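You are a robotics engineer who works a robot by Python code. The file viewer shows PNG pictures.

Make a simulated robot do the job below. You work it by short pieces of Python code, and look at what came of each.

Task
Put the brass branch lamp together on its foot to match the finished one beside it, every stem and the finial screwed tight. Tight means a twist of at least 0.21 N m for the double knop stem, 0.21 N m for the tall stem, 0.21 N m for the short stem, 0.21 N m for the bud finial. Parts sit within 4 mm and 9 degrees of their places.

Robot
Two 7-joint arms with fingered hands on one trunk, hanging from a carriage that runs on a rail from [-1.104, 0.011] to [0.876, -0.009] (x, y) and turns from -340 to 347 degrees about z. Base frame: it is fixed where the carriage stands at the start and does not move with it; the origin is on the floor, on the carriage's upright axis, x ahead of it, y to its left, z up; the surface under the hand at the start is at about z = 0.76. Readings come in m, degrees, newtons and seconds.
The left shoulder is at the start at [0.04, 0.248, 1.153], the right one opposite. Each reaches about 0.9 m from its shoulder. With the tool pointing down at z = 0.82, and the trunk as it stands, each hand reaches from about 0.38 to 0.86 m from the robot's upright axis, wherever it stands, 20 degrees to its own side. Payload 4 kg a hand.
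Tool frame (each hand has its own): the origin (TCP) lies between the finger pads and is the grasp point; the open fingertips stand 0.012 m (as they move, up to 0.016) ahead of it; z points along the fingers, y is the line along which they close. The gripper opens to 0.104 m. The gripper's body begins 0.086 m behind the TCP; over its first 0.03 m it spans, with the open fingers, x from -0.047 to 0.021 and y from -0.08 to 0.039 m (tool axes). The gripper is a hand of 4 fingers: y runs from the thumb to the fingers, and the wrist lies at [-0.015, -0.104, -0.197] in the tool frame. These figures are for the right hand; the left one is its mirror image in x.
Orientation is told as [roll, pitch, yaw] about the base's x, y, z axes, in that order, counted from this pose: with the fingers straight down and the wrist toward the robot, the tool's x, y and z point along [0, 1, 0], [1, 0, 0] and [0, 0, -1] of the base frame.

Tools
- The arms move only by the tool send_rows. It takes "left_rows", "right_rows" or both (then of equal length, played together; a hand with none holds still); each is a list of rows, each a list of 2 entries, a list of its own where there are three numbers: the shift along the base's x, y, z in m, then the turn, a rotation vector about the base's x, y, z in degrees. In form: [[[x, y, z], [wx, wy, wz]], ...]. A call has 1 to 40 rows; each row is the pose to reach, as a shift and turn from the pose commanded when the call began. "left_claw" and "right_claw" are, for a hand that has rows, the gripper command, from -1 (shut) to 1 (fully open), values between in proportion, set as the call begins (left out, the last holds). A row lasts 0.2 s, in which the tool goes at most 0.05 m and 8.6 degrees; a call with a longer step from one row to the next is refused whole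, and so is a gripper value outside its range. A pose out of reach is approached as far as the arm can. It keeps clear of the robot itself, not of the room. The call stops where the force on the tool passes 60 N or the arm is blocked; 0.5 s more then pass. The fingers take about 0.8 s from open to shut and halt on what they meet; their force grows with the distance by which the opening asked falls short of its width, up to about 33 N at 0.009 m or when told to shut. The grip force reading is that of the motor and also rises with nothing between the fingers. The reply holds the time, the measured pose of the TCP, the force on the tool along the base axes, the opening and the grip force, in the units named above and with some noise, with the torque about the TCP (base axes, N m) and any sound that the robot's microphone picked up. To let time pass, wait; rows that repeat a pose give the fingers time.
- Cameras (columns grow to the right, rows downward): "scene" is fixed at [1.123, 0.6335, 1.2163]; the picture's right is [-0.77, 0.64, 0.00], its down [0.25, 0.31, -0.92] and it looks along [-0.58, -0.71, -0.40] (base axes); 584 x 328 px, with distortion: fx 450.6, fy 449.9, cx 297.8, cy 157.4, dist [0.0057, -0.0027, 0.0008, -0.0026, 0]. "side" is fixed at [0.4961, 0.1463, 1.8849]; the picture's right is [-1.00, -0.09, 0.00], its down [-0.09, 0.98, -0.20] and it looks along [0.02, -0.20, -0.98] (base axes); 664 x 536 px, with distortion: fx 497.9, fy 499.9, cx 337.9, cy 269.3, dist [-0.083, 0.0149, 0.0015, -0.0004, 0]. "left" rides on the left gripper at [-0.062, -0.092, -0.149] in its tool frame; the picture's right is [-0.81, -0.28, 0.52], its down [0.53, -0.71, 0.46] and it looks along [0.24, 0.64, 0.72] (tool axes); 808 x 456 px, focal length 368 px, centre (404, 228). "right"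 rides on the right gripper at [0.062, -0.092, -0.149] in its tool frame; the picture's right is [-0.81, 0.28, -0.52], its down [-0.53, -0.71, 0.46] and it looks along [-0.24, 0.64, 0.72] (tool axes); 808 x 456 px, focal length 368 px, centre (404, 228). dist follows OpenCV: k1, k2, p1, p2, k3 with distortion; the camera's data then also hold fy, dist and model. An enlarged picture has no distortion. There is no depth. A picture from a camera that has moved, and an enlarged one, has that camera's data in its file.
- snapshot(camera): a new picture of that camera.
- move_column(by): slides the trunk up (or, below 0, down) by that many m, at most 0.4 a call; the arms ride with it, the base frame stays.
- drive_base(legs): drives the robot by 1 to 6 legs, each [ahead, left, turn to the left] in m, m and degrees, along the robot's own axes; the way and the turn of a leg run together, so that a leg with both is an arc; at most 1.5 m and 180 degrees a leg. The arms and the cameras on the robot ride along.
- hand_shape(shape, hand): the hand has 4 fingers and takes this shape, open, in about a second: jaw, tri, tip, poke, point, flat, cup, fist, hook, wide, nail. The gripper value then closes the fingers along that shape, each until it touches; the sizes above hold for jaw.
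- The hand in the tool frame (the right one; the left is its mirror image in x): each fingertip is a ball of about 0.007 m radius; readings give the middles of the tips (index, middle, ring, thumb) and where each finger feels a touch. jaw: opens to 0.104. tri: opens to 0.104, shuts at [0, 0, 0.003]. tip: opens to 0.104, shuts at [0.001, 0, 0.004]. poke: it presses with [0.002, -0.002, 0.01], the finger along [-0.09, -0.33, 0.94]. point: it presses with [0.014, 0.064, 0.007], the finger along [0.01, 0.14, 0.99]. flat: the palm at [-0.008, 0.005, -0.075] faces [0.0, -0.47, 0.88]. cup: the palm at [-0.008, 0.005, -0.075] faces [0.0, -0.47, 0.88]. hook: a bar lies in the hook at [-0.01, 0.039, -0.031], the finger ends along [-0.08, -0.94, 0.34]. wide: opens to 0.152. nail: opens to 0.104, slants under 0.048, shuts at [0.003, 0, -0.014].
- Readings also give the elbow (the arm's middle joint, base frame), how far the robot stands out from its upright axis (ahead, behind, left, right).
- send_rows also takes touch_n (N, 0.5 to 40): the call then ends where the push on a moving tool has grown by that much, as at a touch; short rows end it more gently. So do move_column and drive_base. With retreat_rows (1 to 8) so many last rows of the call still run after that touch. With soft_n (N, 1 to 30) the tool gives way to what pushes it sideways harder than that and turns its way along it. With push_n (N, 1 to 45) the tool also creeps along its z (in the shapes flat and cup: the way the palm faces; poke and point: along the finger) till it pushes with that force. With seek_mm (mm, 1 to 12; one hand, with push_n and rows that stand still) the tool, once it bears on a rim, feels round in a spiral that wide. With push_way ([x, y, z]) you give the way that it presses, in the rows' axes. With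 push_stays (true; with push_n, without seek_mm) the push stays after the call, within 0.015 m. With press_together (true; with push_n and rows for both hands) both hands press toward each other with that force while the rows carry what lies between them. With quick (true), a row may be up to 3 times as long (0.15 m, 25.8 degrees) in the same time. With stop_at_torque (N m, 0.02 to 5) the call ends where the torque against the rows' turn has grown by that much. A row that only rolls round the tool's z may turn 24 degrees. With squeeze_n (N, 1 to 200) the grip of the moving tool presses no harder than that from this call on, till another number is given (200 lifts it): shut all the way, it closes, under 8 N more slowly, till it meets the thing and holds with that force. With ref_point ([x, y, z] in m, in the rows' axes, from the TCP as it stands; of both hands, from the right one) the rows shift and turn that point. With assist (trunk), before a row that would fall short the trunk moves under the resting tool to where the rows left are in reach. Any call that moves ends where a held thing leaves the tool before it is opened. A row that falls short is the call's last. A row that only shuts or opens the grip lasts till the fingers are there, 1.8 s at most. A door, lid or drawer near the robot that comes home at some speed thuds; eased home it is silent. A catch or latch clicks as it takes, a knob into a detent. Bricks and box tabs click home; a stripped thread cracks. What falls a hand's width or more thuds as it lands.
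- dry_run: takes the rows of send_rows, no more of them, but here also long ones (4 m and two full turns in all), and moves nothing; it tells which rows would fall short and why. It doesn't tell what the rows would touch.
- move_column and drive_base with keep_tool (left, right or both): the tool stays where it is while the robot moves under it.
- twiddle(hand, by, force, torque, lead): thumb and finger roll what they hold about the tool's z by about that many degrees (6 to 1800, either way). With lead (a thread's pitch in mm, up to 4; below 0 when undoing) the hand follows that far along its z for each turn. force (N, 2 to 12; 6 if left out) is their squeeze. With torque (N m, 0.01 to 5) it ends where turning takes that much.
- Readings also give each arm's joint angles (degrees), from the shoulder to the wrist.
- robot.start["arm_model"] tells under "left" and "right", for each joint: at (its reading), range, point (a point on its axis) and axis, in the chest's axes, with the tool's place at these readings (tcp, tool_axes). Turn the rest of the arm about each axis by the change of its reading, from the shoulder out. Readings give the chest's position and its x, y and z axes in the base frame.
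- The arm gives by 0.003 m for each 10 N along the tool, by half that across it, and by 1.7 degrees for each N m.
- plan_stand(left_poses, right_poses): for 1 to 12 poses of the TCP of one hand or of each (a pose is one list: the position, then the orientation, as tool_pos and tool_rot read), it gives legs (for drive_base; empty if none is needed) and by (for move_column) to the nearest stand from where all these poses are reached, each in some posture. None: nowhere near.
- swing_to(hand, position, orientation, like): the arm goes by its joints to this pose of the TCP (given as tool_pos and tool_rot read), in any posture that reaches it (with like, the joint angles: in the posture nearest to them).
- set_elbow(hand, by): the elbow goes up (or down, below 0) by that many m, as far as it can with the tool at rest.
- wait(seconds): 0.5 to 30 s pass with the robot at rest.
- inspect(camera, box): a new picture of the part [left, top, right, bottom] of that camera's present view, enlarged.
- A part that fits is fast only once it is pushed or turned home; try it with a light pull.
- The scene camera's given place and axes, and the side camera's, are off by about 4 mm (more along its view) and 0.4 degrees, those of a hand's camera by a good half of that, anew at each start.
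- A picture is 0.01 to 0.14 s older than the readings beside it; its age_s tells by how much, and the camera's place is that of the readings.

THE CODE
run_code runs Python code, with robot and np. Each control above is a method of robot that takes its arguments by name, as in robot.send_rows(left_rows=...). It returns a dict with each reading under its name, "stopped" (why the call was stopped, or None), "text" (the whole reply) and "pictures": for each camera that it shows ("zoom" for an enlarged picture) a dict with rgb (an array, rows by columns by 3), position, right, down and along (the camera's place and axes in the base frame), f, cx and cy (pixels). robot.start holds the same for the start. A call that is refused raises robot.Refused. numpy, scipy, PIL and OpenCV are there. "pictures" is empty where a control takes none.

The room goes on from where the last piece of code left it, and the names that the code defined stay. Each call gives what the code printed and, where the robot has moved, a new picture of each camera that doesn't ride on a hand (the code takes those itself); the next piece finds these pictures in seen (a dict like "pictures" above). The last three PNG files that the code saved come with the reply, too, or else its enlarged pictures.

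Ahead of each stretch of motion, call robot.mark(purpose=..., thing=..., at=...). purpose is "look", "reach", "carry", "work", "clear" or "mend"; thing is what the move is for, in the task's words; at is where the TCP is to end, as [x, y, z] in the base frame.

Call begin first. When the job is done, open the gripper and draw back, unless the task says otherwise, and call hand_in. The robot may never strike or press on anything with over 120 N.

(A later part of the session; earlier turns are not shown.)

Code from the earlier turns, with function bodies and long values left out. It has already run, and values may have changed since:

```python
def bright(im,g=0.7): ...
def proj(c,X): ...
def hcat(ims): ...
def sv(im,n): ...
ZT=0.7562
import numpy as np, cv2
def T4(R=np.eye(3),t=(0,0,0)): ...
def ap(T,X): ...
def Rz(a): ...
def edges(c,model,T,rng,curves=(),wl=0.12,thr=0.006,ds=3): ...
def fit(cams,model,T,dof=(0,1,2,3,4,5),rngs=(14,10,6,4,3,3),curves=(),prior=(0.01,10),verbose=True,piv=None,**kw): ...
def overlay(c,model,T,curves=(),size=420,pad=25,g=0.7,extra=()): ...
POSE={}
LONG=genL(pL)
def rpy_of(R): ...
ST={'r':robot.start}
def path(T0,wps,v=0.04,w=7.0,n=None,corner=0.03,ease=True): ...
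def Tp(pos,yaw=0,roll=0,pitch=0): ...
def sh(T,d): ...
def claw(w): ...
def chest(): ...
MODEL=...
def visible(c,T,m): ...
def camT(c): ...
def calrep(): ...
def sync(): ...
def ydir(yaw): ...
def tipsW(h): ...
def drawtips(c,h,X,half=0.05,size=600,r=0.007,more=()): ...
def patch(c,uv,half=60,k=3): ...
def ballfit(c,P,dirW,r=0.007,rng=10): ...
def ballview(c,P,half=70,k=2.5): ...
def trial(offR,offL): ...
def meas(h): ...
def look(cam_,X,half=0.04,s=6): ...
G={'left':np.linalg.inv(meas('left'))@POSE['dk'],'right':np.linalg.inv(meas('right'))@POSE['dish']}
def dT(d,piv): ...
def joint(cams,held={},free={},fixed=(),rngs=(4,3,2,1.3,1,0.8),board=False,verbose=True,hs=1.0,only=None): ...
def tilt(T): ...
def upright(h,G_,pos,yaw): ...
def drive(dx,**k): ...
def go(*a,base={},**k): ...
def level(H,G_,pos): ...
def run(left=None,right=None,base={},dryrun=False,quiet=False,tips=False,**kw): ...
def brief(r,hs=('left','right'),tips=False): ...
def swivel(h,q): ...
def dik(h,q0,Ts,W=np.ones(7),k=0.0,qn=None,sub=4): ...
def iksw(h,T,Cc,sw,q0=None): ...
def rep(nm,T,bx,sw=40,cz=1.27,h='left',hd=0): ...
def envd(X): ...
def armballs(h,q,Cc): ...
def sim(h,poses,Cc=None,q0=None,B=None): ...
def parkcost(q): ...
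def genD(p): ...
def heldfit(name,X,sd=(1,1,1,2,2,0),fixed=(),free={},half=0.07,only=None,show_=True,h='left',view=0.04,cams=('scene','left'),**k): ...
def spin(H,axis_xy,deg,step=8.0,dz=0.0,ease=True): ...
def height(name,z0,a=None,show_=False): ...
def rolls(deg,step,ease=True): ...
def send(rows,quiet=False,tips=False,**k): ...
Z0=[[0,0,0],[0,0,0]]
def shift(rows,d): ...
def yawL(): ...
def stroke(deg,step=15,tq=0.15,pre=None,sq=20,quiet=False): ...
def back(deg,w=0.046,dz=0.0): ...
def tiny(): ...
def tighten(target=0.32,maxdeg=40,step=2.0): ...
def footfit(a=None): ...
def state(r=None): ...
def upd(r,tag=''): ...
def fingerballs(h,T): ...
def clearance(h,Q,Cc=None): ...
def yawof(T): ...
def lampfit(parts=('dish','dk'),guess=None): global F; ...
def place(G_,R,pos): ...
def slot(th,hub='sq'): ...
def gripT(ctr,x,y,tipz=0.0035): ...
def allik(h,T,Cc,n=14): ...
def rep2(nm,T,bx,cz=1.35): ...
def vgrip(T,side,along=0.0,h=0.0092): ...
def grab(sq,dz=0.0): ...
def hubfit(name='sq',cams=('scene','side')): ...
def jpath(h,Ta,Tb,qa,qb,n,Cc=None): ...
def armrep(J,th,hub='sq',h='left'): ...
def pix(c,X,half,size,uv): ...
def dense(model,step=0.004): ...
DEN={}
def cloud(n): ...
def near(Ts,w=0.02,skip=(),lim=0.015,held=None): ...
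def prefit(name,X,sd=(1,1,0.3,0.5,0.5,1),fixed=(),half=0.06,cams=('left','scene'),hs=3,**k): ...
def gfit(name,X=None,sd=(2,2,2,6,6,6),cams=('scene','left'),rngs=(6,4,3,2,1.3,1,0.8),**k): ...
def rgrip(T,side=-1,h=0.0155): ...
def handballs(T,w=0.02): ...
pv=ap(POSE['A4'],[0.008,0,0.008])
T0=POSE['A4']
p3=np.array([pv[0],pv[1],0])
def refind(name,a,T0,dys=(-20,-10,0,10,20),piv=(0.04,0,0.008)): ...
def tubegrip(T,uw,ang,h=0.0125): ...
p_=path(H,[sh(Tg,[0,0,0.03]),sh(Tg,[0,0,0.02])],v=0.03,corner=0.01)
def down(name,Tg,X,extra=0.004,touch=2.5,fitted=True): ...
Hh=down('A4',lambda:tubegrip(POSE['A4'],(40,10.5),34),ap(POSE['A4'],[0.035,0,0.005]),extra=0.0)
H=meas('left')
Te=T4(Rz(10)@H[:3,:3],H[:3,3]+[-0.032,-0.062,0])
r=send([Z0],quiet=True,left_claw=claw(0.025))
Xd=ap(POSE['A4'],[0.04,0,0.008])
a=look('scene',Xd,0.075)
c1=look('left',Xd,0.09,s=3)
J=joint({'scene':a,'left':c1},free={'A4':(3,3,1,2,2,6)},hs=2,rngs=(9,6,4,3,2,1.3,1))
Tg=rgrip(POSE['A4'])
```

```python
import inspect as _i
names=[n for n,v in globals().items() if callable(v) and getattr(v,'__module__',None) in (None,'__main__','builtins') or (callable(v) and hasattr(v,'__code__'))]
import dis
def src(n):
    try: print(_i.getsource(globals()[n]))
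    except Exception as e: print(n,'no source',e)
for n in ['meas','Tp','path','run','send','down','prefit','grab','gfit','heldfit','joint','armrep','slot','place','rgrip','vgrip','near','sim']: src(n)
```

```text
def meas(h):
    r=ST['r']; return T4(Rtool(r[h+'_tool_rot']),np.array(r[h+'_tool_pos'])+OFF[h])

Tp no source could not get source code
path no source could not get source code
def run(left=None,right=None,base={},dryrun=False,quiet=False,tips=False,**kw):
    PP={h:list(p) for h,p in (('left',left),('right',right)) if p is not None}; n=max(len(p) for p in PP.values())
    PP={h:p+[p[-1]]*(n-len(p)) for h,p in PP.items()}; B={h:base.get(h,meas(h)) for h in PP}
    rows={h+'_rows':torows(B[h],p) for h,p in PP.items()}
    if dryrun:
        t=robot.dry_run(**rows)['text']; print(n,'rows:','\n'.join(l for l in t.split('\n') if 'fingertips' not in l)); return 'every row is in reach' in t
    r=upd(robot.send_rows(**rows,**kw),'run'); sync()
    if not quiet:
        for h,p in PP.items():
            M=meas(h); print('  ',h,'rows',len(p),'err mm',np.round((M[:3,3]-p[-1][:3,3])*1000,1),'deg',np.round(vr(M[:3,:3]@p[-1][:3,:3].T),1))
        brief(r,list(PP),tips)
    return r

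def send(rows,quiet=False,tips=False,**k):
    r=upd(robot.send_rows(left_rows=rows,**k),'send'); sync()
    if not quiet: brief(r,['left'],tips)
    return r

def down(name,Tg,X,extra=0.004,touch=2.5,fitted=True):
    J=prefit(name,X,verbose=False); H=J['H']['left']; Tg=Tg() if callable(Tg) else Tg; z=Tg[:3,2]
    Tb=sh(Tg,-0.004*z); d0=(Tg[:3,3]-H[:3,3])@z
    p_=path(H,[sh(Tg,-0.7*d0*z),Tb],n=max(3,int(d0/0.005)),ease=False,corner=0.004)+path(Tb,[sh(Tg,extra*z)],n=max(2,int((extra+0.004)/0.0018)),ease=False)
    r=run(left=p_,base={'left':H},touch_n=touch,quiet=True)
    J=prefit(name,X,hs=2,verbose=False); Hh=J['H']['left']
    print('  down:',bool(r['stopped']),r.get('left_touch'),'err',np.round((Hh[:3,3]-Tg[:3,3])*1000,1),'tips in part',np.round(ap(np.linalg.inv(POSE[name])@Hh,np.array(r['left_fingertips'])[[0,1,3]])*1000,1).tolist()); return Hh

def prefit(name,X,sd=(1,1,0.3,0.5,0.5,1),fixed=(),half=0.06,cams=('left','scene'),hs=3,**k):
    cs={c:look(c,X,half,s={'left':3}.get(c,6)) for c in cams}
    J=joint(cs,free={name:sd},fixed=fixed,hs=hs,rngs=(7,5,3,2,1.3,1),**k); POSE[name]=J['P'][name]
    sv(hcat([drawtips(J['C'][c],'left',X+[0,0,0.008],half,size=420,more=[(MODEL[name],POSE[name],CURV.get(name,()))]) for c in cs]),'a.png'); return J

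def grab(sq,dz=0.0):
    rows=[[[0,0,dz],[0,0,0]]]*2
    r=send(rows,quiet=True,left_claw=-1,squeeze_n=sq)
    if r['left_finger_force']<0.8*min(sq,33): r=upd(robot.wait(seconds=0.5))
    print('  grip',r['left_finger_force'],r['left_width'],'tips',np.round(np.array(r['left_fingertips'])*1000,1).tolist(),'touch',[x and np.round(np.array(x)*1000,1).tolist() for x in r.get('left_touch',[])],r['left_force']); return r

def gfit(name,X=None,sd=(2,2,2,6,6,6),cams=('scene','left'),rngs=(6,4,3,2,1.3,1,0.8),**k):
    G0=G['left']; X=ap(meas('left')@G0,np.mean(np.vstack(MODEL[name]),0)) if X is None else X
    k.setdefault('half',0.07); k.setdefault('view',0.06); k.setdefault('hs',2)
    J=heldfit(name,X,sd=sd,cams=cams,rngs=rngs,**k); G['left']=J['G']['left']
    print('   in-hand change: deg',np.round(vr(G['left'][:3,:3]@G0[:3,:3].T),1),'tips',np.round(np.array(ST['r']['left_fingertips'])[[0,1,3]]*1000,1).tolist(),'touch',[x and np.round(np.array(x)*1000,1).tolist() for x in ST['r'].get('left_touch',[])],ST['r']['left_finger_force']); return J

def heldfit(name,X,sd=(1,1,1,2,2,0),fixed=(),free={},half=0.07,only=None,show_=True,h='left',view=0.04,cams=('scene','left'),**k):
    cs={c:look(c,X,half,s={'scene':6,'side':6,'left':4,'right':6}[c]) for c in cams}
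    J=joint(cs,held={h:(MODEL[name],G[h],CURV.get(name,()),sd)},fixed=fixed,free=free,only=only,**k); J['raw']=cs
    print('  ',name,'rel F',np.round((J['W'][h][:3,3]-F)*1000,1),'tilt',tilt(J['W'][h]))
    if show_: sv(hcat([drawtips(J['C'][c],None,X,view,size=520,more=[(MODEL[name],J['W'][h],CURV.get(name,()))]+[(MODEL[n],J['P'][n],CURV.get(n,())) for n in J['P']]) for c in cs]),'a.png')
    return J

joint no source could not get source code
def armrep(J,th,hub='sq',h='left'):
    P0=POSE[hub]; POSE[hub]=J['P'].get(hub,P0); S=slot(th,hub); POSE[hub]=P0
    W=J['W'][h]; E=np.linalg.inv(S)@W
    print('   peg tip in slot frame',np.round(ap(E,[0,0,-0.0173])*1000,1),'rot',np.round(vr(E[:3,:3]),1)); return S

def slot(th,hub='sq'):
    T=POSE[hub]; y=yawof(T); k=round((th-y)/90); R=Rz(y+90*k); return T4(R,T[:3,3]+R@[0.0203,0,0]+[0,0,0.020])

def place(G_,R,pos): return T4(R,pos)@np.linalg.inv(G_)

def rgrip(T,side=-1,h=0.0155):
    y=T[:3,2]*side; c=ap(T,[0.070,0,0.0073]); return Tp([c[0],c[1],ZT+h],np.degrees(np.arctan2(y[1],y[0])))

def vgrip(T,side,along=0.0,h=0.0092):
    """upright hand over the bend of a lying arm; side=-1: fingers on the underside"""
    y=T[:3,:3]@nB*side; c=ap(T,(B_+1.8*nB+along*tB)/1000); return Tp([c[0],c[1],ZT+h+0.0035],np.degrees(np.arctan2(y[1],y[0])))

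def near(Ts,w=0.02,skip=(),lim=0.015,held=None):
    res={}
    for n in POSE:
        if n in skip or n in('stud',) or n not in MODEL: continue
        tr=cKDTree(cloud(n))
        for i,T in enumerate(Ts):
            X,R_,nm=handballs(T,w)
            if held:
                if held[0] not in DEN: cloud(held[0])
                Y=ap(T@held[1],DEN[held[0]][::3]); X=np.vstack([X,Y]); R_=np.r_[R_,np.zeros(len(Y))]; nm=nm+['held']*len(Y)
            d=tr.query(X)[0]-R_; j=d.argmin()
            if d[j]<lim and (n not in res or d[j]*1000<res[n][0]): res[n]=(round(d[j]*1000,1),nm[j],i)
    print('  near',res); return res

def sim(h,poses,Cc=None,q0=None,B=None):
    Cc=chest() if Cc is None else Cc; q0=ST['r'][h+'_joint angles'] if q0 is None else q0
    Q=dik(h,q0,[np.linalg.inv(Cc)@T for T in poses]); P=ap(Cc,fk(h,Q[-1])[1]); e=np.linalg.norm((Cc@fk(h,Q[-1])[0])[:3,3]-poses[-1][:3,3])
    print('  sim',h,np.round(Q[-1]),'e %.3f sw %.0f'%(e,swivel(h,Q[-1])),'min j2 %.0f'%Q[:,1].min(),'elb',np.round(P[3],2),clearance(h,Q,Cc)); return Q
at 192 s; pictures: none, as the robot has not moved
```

```python
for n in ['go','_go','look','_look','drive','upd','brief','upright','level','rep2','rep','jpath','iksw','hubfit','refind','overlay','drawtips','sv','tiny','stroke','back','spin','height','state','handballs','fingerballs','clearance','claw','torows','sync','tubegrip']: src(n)
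s=robot.snapshot(camera='scene')['pictures']['scene']; sd_=robot.snapshot(camera='side')['pictures']['side']; l=robot.snapshot(camera='left')['pictures']['left']
from PIL import Image
def up(im,k): return np.array(Image.fromarray(im).resize((int(im.shape[1]*k),int(im.shape[0]*k)),Image.LANCZOS))
sv(up(bright(s['rgb']),2),'s.png'); sv(up(bright(sd_['rgb']),2),'t.png'); sv(up(bright(l['rgb']),1.4),'l.png')
```

```text
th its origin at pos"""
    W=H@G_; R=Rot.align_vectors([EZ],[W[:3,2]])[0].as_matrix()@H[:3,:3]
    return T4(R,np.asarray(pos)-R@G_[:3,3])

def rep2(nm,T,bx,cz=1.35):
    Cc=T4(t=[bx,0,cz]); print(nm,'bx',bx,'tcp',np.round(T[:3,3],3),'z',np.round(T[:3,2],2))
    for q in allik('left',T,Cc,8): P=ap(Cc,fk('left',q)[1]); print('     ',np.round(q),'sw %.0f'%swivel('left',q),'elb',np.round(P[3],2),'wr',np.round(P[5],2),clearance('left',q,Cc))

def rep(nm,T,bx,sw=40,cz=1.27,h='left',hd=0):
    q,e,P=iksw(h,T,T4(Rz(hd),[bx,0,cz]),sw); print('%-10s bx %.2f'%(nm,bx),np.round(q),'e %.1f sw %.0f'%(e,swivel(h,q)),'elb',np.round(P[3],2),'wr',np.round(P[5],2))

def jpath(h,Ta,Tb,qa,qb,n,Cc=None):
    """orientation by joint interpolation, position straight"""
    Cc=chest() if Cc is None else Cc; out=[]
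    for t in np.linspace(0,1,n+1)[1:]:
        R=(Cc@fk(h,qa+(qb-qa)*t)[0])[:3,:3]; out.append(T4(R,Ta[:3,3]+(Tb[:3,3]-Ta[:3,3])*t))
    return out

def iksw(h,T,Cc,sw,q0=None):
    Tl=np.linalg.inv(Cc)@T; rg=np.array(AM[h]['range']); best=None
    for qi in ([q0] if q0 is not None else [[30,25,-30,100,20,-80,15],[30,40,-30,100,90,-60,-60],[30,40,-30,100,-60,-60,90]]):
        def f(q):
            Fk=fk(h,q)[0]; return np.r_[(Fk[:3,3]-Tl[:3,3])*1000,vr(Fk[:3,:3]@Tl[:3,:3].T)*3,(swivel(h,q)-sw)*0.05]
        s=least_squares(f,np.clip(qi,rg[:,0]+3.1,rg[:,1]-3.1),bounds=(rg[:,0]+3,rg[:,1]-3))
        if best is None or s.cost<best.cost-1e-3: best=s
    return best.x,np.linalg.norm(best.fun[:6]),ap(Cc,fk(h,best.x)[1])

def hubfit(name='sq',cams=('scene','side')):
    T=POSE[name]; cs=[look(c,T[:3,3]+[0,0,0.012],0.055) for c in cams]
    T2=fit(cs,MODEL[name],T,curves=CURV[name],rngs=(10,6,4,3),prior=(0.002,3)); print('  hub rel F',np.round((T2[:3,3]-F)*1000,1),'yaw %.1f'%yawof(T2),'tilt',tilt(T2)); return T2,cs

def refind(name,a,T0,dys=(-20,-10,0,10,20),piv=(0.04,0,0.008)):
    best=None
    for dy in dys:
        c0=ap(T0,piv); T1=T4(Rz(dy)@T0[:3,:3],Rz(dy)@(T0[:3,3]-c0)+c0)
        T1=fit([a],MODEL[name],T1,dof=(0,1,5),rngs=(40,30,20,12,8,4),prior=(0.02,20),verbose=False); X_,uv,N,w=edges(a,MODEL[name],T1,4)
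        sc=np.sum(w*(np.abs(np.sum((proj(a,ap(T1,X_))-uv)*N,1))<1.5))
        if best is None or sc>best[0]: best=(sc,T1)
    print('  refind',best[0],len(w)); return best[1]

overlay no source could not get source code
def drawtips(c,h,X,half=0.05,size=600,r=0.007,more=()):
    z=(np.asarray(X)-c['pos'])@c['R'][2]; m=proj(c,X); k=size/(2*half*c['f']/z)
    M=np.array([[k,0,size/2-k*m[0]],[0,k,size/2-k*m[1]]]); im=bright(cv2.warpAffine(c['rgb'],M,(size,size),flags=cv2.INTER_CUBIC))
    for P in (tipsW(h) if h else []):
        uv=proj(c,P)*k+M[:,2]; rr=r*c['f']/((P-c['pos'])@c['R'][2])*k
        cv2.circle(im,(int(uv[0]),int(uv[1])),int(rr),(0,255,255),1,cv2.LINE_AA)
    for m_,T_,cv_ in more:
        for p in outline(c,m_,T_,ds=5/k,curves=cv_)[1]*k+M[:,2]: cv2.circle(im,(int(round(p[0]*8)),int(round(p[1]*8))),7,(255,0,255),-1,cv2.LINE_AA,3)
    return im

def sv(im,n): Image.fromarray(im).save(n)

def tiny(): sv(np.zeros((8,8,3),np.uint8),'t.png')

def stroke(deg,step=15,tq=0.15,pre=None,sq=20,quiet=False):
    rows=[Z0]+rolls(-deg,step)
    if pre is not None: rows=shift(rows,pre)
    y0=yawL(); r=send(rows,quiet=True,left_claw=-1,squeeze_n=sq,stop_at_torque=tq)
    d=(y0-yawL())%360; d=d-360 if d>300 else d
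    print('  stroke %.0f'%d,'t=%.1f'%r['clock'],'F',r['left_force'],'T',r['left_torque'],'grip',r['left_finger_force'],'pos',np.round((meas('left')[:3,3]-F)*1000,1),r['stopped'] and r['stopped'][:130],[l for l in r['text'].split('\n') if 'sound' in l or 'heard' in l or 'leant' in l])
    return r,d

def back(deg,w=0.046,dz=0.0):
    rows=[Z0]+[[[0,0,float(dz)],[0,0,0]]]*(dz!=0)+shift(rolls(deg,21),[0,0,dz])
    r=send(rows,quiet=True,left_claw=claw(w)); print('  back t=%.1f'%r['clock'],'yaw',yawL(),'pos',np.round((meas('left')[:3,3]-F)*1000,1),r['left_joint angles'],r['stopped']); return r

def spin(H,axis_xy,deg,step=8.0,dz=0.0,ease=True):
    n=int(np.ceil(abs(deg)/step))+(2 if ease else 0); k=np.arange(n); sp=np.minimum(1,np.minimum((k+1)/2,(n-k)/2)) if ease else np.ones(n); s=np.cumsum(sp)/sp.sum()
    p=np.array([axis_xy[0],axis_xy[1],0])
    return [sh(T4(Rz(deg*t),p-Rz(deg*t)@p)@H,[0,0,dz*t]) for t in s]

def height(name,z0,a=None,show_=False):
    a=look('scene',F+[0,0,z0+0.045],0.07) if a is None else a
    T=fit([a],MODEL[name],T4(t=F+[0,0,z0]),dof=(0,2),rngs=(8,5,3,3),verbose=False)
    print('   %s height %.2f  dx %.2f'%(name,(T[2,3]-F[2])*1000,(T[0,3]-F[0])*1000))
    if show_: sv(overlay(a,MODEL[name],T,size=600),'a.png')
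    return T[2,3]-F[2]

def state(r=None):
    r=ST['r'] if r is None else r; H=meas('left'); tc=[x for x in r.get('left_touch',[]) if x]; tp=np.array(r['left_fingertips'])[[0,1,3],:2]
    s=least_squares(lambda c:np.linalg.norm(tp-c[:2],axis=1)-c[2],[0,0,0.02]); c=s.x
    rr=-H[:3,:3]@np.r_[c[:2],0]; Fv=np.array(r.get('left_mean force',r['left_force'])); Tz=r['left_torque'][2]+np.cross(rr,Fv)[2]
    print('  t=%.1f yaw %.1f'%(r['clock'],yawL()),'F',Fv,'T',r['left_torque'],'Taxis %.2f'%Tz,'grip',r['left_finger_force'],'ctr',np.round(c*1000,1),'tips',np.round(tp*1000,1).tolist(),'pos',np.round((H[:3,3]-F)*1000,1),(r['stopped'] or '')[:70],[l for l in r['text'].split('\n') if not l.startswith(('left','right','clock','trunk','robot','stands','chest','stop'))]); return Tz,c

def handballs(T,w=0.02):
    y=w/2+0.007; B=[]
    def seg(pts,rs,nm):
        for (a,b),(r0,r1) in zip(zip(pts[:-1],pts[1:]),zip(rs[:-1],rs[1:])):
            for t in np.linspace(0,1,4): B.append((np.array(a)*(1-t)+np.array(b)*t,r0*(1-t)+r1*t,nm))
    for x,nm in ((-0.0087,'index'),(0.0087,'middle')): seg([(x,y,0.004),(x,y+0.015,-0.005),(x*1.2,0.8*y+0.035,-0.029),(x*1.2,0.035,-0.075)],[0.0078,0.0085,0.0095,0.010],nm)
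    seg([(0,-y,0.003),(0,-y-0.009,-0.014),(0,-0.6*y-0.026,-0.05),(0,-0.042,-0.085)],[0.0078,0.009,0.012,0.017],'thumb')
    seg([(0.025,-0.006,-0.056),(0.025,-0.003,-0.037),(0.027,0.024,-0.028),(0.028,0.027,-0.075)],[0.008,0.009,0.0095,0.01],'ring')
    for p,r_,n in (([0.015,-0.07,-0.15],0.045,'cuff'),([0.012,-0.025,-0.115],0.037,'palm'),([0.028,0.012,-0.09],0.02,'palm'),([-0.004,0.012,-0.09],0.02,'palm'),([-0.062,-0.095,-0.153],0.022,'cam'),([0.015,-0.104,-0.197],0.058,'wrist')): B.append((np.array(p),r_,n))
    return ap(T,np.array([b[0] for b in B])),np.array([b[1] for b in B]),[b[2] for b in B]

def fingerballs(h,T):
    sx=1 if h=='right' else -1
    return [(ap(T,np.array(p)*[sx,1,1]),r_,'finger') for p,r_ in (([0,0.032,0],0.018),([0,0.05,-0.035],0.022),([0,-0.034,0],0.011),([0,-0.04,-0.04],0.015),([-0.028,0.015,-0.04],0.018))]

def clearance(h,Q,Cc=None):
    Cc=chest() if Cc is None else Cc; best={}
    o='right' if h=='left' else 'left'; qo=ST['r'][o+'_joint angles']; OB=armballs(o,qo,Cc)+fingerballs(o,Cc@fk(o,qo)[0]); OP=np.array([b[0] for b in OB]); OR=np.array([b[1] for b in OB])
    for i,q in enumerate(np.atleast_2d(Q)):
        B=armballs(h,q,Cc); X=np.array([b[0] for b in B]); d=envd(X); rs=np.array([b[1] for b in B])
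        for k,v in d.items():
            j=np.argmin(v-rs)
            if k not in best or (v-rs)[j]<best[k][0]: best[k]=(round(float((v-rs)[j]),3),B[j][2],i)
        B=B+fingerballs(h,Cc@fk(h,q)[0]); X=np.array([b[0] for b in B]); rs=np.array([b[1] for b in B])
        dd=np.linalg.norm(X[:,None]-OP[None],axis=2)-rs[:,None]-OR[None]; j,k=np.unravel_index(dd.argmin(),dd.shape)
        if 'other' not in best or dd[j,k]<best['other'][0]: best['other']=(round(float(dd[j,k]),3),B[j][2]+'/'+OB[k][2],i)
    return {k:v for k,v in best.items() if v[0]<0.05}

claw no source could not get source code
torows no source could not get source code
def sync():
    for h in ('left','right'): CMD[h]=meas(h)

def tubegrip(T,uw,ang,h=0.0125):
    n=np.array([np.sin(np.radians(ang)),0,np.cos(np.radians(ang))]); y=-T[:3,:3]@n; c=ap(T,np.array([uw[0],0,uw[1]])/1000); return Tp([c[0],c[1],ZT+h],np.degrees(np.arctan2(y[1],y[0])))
at 192 s; pictures: s.png, t.png, l.png
```

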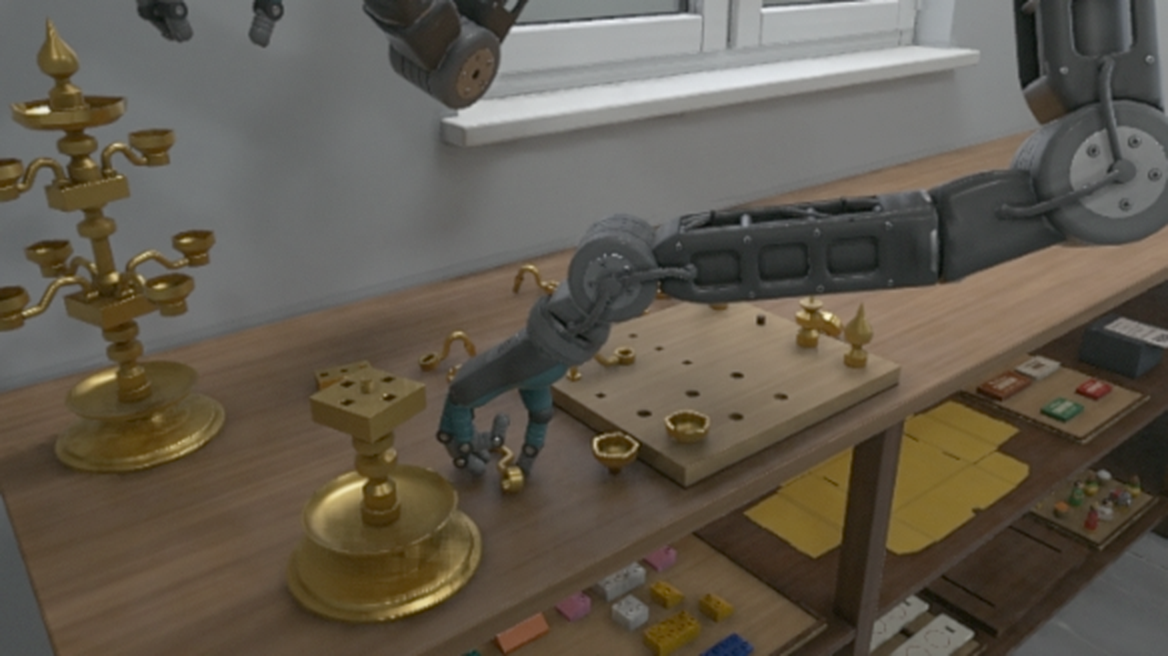

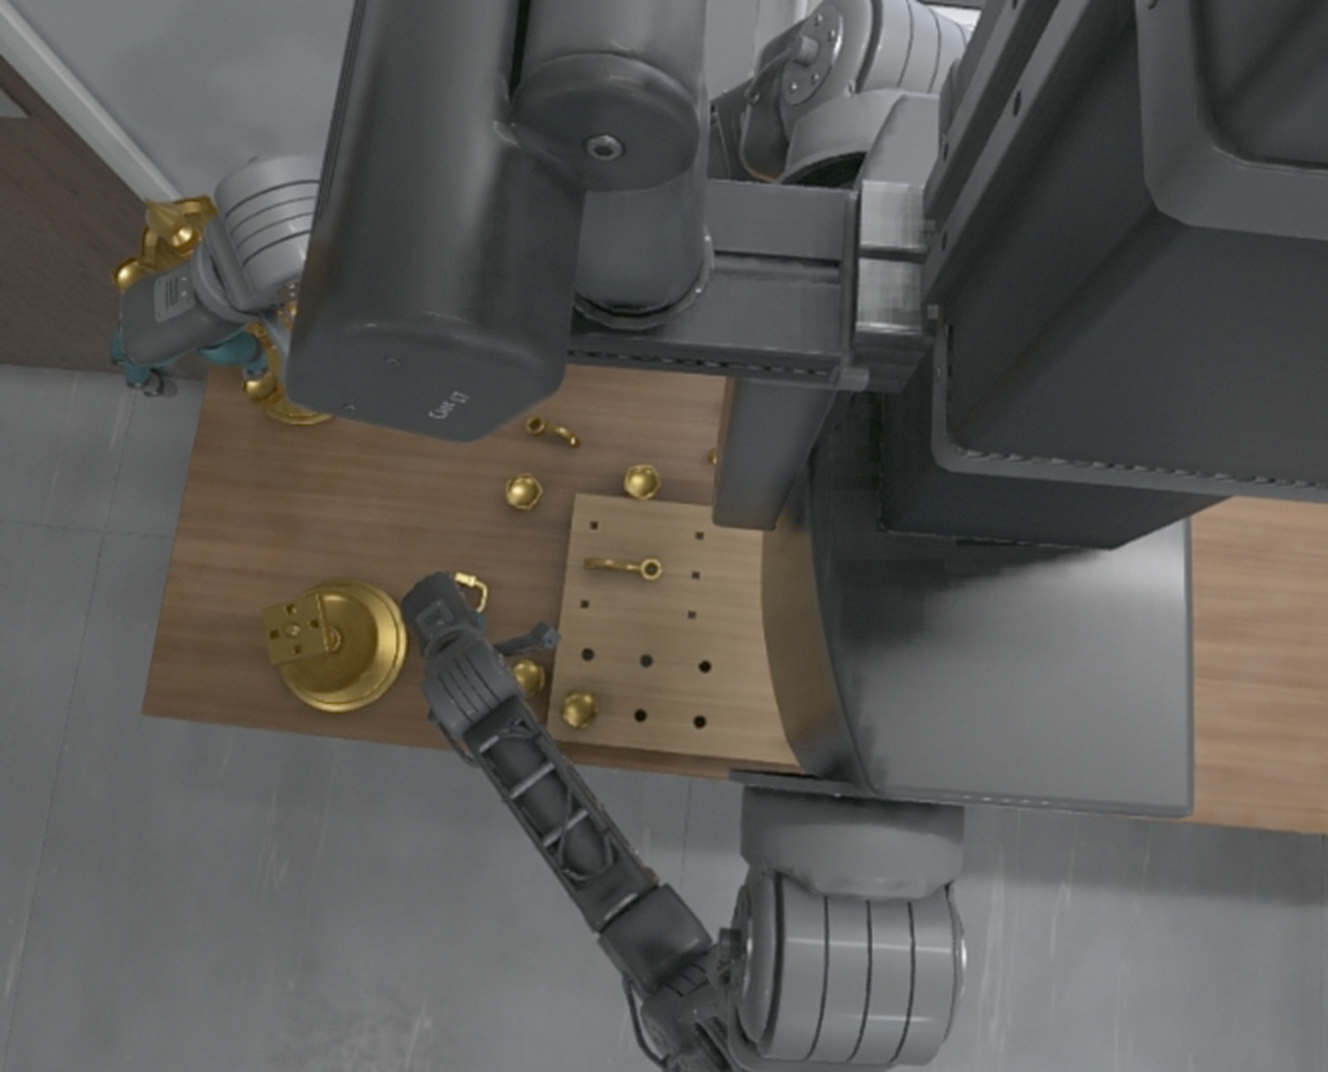

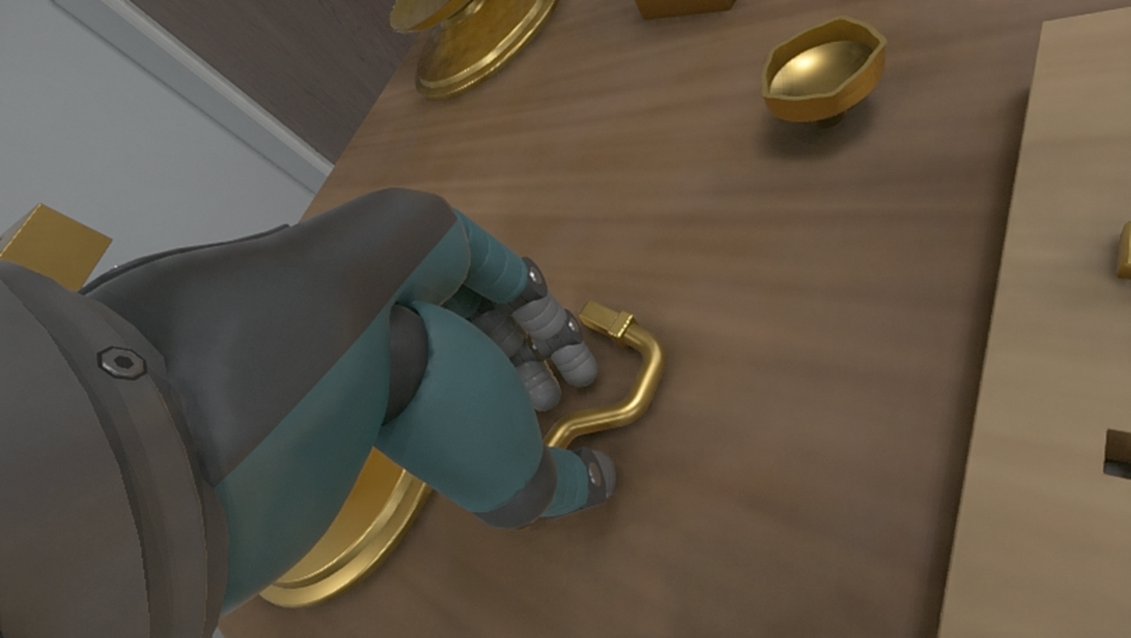

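```python
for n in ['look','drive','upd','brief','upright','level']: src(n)
print({k:(np.round(v[:3,3],4).tolist(),np.round(v[:3,0],2).tolist(),np.round(v[:3,2],2).tolist()) for k,v in POSE.items()})
H=J['H']['left']; print(np.round(H,4)); print(np.round(meas('left'),4))
Tg=rgrip(POSE['A4']); print(np.round(Tg,4))
print(ST['r']['text'])
tiny()
```

```text
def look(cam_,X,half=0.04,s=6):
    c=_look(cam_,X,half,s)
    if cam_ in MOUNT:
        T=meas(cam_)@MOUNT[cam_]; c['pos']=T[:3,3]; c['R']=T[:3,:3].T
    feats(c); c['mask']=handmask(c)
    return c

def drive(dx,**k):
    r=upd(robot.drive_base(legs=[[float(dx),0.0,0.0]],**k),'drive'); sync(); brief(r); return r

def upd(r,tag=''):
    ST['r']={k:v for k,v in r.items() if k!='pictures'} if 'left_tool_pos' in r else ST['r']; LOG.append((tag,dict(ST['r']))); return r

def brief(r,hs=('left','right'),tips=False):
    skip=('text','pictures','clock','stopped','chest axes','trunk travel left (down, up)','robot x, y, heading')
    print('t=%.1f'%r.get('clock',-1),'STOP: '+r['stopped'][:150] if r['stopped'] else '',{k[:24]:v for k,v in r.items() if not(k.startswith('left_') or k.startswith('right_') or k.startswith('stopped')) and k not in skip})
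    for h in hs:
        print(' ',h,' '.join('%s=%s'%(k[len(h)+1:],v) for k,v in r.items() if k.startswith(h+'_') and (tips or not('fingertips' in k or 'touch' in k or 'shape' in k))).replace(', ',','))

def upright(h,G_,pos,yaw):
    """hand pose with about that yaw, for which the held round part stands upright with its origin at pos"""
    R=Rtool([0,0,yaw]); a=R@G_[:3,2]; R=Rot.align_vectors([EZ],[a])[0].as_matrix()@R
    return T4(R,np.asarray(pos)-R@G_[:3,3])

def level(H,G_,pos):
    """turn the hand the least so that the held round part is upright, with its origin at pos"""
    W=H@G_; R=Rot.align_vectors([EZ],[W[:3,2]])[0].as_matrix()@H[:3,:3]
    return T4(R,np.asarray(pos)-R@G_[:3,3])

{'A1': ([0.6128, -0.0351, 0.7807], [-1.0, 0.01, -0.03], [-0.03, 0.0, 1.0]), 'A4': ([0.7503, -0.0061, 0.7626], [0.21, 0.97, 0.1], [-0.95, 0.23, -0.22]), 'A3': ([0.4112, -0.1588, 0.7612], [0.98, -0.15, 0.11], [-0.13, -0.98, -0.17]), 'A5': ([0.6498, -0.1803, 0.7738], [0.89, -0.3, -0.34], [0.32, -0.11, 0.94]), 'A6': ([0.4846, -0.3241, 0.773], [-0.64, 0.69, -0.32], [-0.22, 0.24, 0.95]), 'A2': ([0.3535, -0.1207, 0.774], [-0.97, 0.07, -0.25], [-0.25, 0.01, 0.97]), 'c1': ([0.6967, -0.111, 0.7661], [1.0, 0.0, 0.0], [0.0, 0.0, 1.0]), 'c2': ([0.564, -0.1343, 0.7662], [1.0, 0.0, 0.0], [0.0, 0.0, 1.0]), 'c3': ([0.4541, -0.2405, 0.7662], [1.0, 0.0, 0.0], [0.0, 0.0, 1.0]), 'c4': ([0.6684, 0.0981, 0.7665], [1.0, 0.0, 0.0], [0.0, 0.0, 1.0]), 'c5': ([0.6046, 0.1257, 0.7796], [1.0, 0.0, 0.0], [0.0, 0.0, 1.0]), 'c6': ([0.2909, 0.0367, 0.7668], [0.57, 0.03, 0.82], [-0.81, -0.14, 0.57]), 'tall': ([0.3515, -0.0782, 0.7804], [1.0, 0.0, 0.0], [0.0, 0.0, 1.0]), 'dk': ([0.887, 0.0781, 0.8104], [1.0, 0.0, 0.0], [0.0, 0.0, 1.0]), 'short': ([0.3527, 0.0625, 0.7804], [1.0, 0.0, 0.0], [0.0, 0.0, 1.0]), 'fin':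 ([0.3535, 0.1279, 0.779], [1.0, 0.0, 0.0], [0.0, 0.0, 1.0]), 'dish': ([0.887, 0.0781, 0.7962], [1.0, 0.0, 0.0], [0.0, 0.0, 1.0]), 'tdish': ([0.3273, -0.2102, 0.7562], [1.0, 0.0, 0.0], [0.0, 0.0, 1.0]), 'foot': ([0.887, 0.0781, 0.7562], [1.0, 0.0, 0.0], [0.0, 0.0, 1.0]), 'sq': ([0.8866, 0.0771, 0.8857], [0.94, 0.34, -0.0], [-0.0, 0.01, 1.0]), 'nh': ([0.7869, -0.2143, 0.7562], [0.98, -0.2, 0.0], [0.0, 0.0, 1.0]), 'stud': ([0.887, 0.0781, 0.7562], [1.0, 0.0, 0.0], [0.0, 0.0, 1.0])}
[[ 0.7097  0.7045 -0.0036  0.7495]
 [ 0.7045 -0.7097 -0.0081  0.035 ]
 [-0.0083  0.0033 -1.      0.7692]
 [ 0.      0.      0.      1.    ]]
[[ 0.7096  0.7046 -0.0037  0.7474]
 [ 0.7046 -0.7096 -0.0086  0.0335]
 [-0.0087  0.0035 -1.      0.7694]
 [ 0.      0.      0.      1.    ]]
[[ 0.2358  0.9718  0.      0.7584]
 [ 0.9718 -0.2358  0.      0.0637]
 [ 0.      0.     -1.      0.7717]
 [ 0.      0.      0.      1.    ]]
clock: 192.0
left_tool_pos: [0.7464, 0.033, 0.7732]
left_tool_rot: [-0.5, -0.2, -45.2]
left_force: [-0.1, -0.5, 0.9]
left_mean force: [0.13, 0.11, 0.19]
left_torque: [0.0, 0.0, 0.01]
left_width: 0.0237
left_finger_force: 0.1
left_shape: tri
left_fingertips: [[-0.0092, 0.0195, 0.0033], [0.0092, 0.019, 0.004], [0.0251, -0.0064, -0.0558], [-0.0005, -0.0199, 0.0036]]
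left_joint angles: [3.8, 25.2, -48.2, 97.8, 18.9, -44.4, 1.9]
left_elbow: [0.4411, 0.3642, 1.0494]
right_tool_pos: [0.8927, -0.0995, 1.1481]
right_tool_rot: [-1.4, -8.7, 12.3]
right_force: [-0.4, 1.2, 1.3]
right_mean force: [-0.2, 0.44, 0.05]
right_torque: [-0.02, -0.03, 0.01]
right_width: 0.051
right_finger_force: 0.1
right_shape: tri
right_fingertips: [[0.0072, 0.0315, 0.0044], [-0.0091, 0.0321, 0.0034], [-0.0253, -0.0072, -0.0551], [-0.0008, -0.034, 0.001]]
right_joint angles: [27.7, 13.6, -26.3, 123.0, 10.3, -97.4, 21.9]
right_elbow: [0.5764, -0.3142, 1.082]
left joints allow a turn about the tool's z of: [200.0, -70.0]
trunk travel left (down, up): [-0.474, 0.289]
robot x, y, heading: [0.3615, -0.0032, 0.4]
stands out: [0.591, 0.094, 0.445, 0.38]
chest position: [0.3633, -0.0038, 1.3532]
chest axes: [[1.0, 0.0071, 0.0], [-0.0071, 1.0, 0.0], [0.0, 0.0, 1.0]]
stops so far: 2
at 192 s; pictures: t.png
```

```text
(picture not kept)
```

```python
H=J['H']['left']; Tg=rgrip(POSE['A4'])
Tpre=sh(Tg,[0,0,0.028])
p=path(H,[sh(H,[0,0,0.032]),sh(Tpre,[0,0,0.004]),Tpre],v=0.014,w=6.0,corner=0.012)
print(len(p)); near(p+[Tg],w=0.028); Q=sim('left',p+[Tg])
robot.mark(purpose='reach',thing='long arm (its ring)',at=Tg[:3,3].round(3).tolist())
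r=run(left=p,base={'left':H},left_claw=claw(0.028))
J=prefit('A4',ap(POSE['A4'],[0.055,0,0.008]))
print(np.round(POSE['A4'],4)); print(np.round(J['H']['left'][:3,3]-rgrip(POSE['A4'])[:3,3],4))
```

```text
11
  near {'A4': (np.float64(5.0), 'index', 0), 'dish': (np.float64(10.7), 'middle', 11)}
  sim left [ -8.  15. -36.  99. -11. -51.  30.] e 0.000 sw 11 min j2 15 elb [0.38 0.31 1.03] {'table': (0.03, 'knuckle', 11)}
   left rows 11 err mm [-3.  -3.2 -0.6] deg [ 0.4 -0.2  0.1]
t=194.6  {'left joints allow a turn': [230.0, -50.0], 'stands out': [0.591, 0.094, 0.39, 0.381], 'chest position': [0.3641, -0.0038, 1.3531], 'stops so far': 2}
  left tool_pos=[0.7544,0.06,0.8029] tool_rot=[0.4,-0.1,-13.5] force=[0.2,-0.1,-0.3] torque=[-0.02,-0.03,0.0] width=0.0268 finger_force=0.1 joint angles=[-8.6,15.6,-36.7,105.7,-11.0,-56.4,30.4] elbow=[0.3777,0.3176,1.0353]
   left/A4 319/339 0.15 | scene/A4 183/324 0.20
    h left [ 1.9  2.2 -0.6 -0.  -0.   0.1] sd [0.4 0.4 0.6 0.1 0.1 0.1]
    p A4 [-1.6 -0.6  0.2 -0.3  0.8 -1. ] sd [0.3 0.4 0.3 0.2 0.4 0.2]
[[ 0.2324  0.2211 -0.9472  0.7488]
 [ 0.9687  0.035   0.2458 -0.0067]
 [ 0.0875 -0.9746 -0.206   0.7628]
 [ 0.      0.      0.      1.    ]]
[-0.0008 -0.0002  0.0268]
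at 195 s; pictures: scene, side, a.png
```

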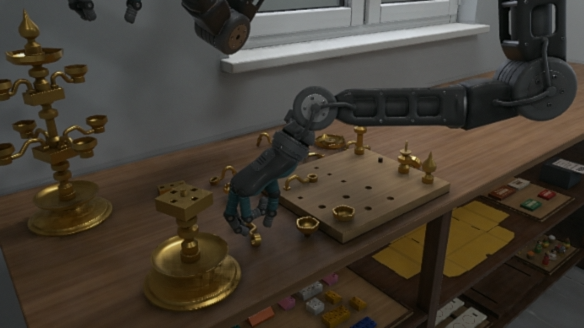

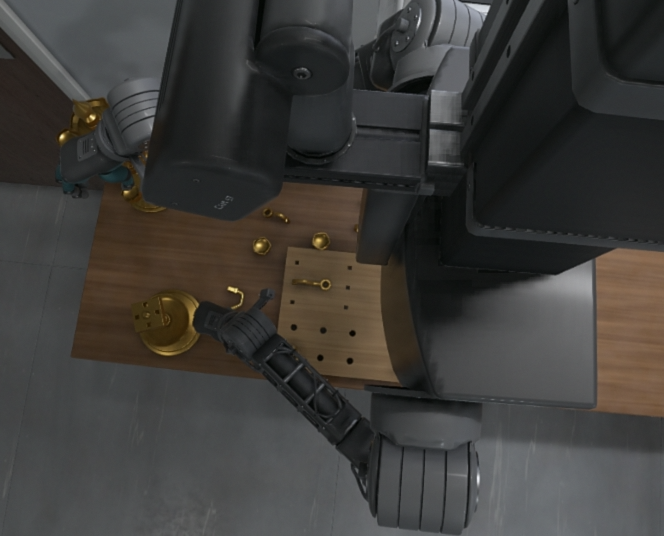

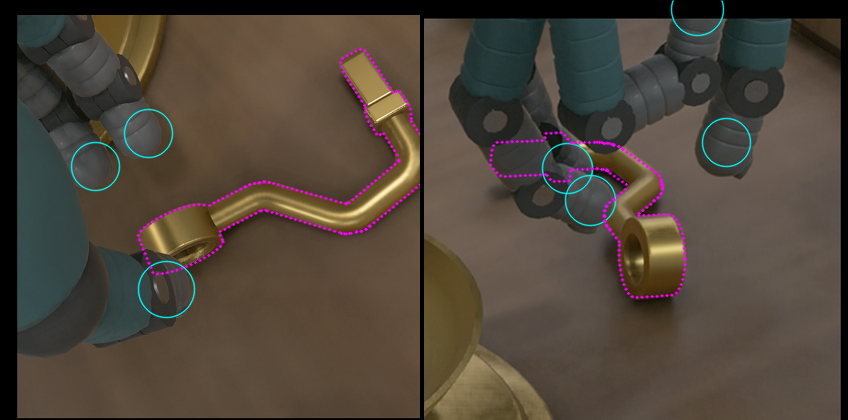

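```python
X=ap(POSE['A4'],[0.055,0,0.008])
H=J['H']['left']; Tg=rgrip(POSE['A4'],h=0.0148)
p=path(H,[sh(Tg,[0,0,0.018]),Tg],n=5,corner=0.004)
r=run(left=p,base={'left':H},touch_n=4)
J=prefit('A4',X,hs=2); Hh=J['H']['left']
print(np.round(ap(np.linalg.inv(POSE['A4'])@Hh,np.array(r['left_fingertips'])[[0,1,3]])*1000,1), np.round(Hh[:3,3]-Tg[:3,3],4))
```

```text
left rows 5 err mm [-0.9 -1.4  1.6] deg [0.2 0.  0. ]
t=196.2  {'left joints allow a turn': [230.0, -50.0], 'stands out': [0.591, 0.094, 0.389, 0.381], 'chest position': [0.3641, -0.0038, 1.3531], 'stops so far': 2}
  left tool_pos=[0.7562,0.061,0.7764] tool_rot=[0.2,0.1,-14.5] force=[-0.2,0.4,0.4] torque=[-0.02,-0.01,-0.03] width=0.0268 finger_force=0.2 joint angles=[-7.8,15.3,-36.9,100.6,-10.4,-52.0,30.2] elbow=[0.3819,0.3122,1.0334]
   left/A4 341/350 0.17 | scene/A4 78/323 0.23
    h left [ 1.1  1.4 -1.1 -0.  -0.   0. ] sd [0.5 0.5 0.5 0.1 0.1 0.1]
    p A4 [ 0.2  0.2 -0.  -0.   0.1 -0. ] sd [0.5 0.5 0.3 0.3 0.4 0.3]
[[ 60.4   4.  -13.3]
 [ 79.    5.5 -13.2]
 [ 70.7  -6.2  29.2]] [ 0.0001 -0.      0.0005]
at 196 s; pictures: scene, side, a.png
```

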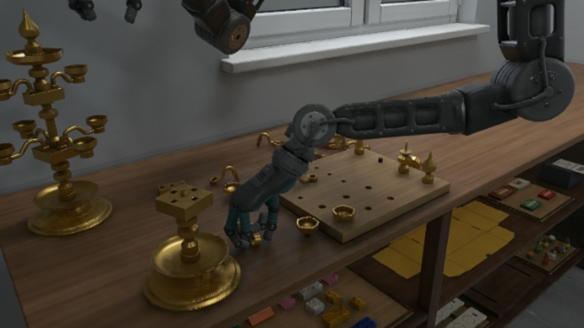

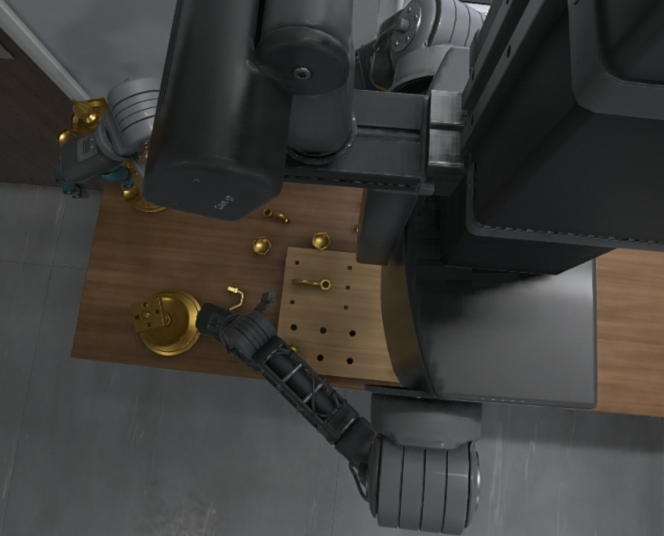

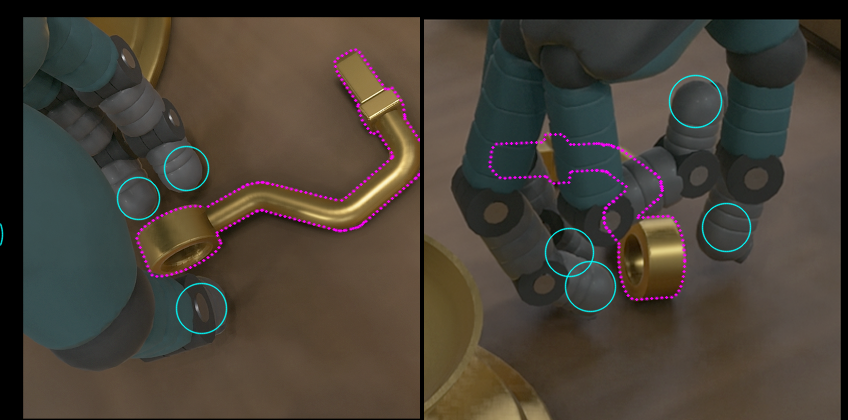

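```python
r=grab(16)
G['left']=np.linalg.inv(Hh)@POSE['A4']
J=gfit('A4',sd=(3,3,3,10,10,10))
print(np.round(G['left'],4)); print(np.round(ap(np.linalg.inv(G['left']),np.array(ST['r']['left_fingertips'])[[0,1,3]])*1000,1))
```

```text
grip 16.3 0.0033 tips [[-8.6, 8.1, 4.1], [8.9, 8.8, 3.6], [25.2, -7.1, -59.2], [-0.2, -7.7, 1.9]] touch [[-8.6, 4.3, 2.7], [9.0, 3.7, 3.1], None, [2.8, -7.6, 2.2]] [-0.5, -0.3, 0.4]
   scene/left 42/339 0.11 | left/left 296/357 0.18
    h left [-0.2  0.3 -0.5  0.  -0.   0. ] sd [1.1 1.4 1.2 0.1 0.1 0.1]
    g left [ 0.4 -4.2  1.1 22.2  1.3  0.8] sd [0.1 0.7 0.2 0.6 0.2 0.3]
   A4 rel F [-141.7  -84.9    5.6] tilt [-79.2  52.9]
   in-hand change: deg [22.2 -0.8 -0.4] tips [[-8.6, 8.1, 4.1], [8.9, 8.8, 3.6], [-0.2, -7.7, 1.9]] touch [[-8.6, 4.3, 2.7], [9.0, 3.7, 3.1], None, [2.8, -7.6, 2.2]] 16.3
[[ 0.9975  0.071  -0.006  -0.0694]
 [ 0.0069 -0.1795 -0.9837  0.0059]
 [-0.0709  0.9812 -0.1795  0.01  ]
 [ 0.      0.      0.      1.    ]]
[[61.1 -1.9 -1.4]
 [78.6 -1.3 -2.1]
 [69.5 -0.6 14.5]]
at 198 s; pictures: scene, side, a.png
```

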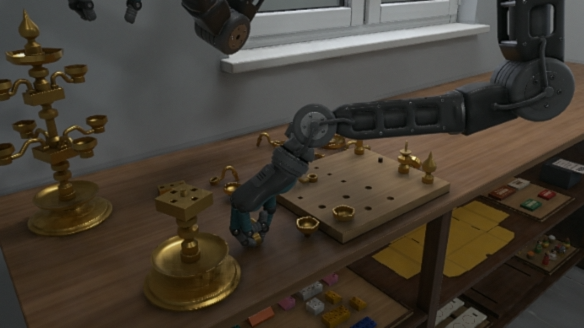

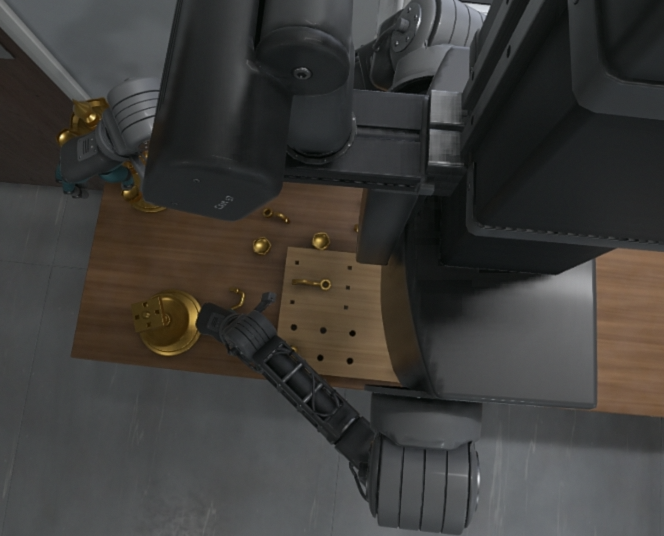

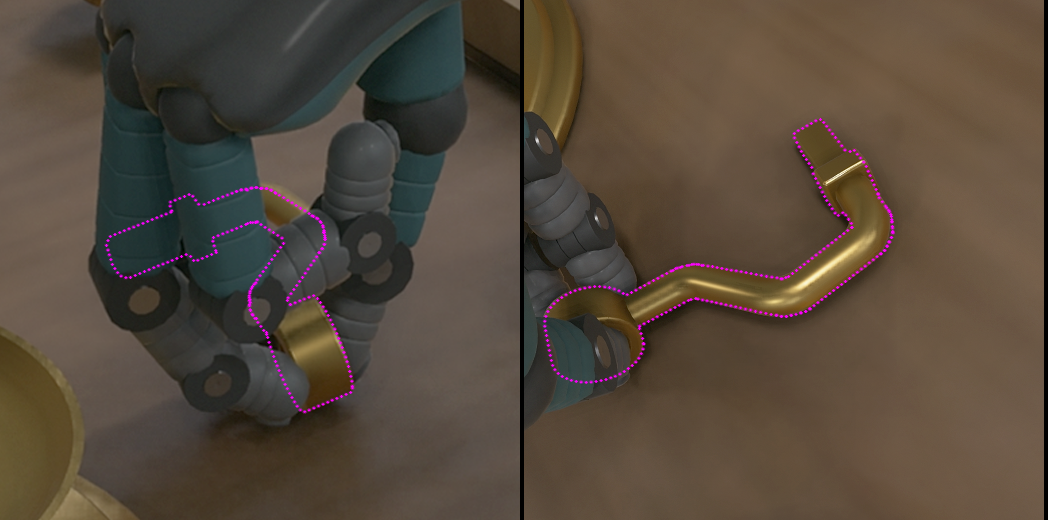

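```python
H=J['H']['left']; S=slot(200); Gl=G['left']
Tpre=place(Gl,S[:3,:3],S[:3,3]+[0,0,0.0173+0.012])
rep2('pre',Tpre,0.364)
H1=sh(H,[-0.004,0,0.035])
qa=np.array(ST['r']['left_joint angles']); Cc=chest()
Q1=dik('left',qa,[np.linalg.inv(Cc)@T for T in path(H,[H1],n=4)]); qa=Q1[-1]
qb,e,_=iksw('left',Tpre,Cc,30,q0=[-6,31,-31,101,75,-22,100]); print(np.round(qb),e)
mid=jpath('left',H1,Tpre,qa,qb,8)
for t,T in zip(np.linspace(0,1,9)[1:],mid):
    T[2,3]=H1[2,3]+(Tpre[2,3]+0.012-H1[2,3])*(1-(1-t)**2); T[:2,3]=H1[:2,3]+(Tpre[:2,3]-H1[:2,3])*t**2
p=path(H1,mid+[Tpre],v=0.02,w=6.5,corner=0.008)
print(len(p)); near(p,w=0.004,skip=('A4',),held=('A4',Gl),lim=0.03); Q=sim('left',p,q0=qa); print(np.round(Q[::4]))
print([round(float(ap(T@Gl,DEN['A4'])[:,2].min()-ZT),3) for T in p[::2]])
```

```text
pre bx 0.364 tcp [0.801 0.05  0.942] z [ 0.4  -0.9  -0.18]
      [  8.  42. -42. 115.  52. -51. 156.] sw 51 elb [0.46 0.45 1.1 ] wr [0.71 0.2  1.08] {}
      [   5.   40.  -38.  115. -129.   53.  -27.] sw 47 elb [0.45 0.44 1.09] wr [0.71 0.2  1.08] {}
      [  23.   50.  -60.  115. -127.   41.  -14.] sw 66 elb [0.51 0.48 1.15] wr [0.71 0.2  1.08] {}
[ -4.  27. -25. 115.  47. -63. 142.] 6.833351812369969e-13
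28
  near {'dk': (np.float64(13.5), 'held', 27), 'sq': (np.float64(12.0), 'held', 27)}
  sim left [-12. -23.   6. 115.  21. -91. 102.] e 0.000 sw -28 min j2 -23 elb [0.37 0.12 1.05] {}
[[ -9.  16. -36. 107.  -9. -57.  30.]
 [-12.  13. -28. 114.   0. -62.  38.]
 [-15.   7. -20. 118.   7. -68.  48.]
 [-16.   0. -13. 120.  12. -74.  58.]
 [-16.  -7.  -6. 120.  16. -80.  70.]
 [-15. -15.  -1. 120.  18. -86.  83.]
 [-12. -23.   5. 117.  19. -91.  96.]]
[0.039, 0.058, 0.078, 0.096, 0.112, 0.127, 0.141, 0.153, 0.164, 0.173, 0.18, 0.186, 0.179, 0.168]
at 198 s; pictures: none, as the robot has not moved
```

```python
robot.mark(purpose='carry',thing='long arm to the square hub',at=place(Gl,S[:3,:3],S[:3,3])[:3,3].round(3).tolist())
r=run(left=path(H,[H1],n=5),base={'left':H})
J=gfit('A4',sd=(2,2,2,6,6,6))
print(np.round(ap(np.linalg.inv(G['left']),np.array(ST['r']['left_fingertips'])[[0,1,3]])*1000,1))
```

```text
left rows 5 err mm [-0.4 -0.3  0.3] deg [ 0.1  0.1 -0. ]
t=199.2  {'left joints allow a turn': [230.0, -50.0], 'stands out': [0.591, 0.094, 0.398, 0.381], 'chest position': [0.364, -0.0039, 1.3529], 'stops so far': 2}
  left tool_pos=[0.7515,0.0611,0.8111] tool_rot=[0.2,0.2,-14.5] force=[0.6,0.7,-1.0] torque=[0.02,0.02,-0.03] width=0.0034 finger_force=16.5 joint angles=[-8.1,17.0,-37.4,107.6,-9.3,-57.7,30.0] elbow=[0.3814,0.3232,1.0363]
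   scene/left 26/326 0.10 | left/left 286/356 0.14
    h left [-0.2 -0.3  0.7 -0.   0.   0. ] sd [1.1 1.4 1.2 0.1 0.1 0.1]
    g left [ 0.7  0.4  2.   1.1  2.5 -0.5] sd [0.1 0.6 0.4 0.7 0.5 0.5]
   A4 rel F [-149.3  -84.6   41.2] tilt [-77.6  53.7]
   in-hand change: deg [1.3 0.  2.5] tips [[-8.6, 8.1, 4.1], [8.8, 7.7, 3.9], [0.2, -7.2, 2.0]] touch [[-8.3, 4.3, 3.3], [9.5, 4.0, 3.1], None, [3.1, -7.0, 1.6]] 16.5
[[61.2 -2.3 -1.6]
 [78.5 -1.1 -0.6]
 [69.3 -0.6 14.1]]
at 199 s; pictures: scene, side, a.png
```

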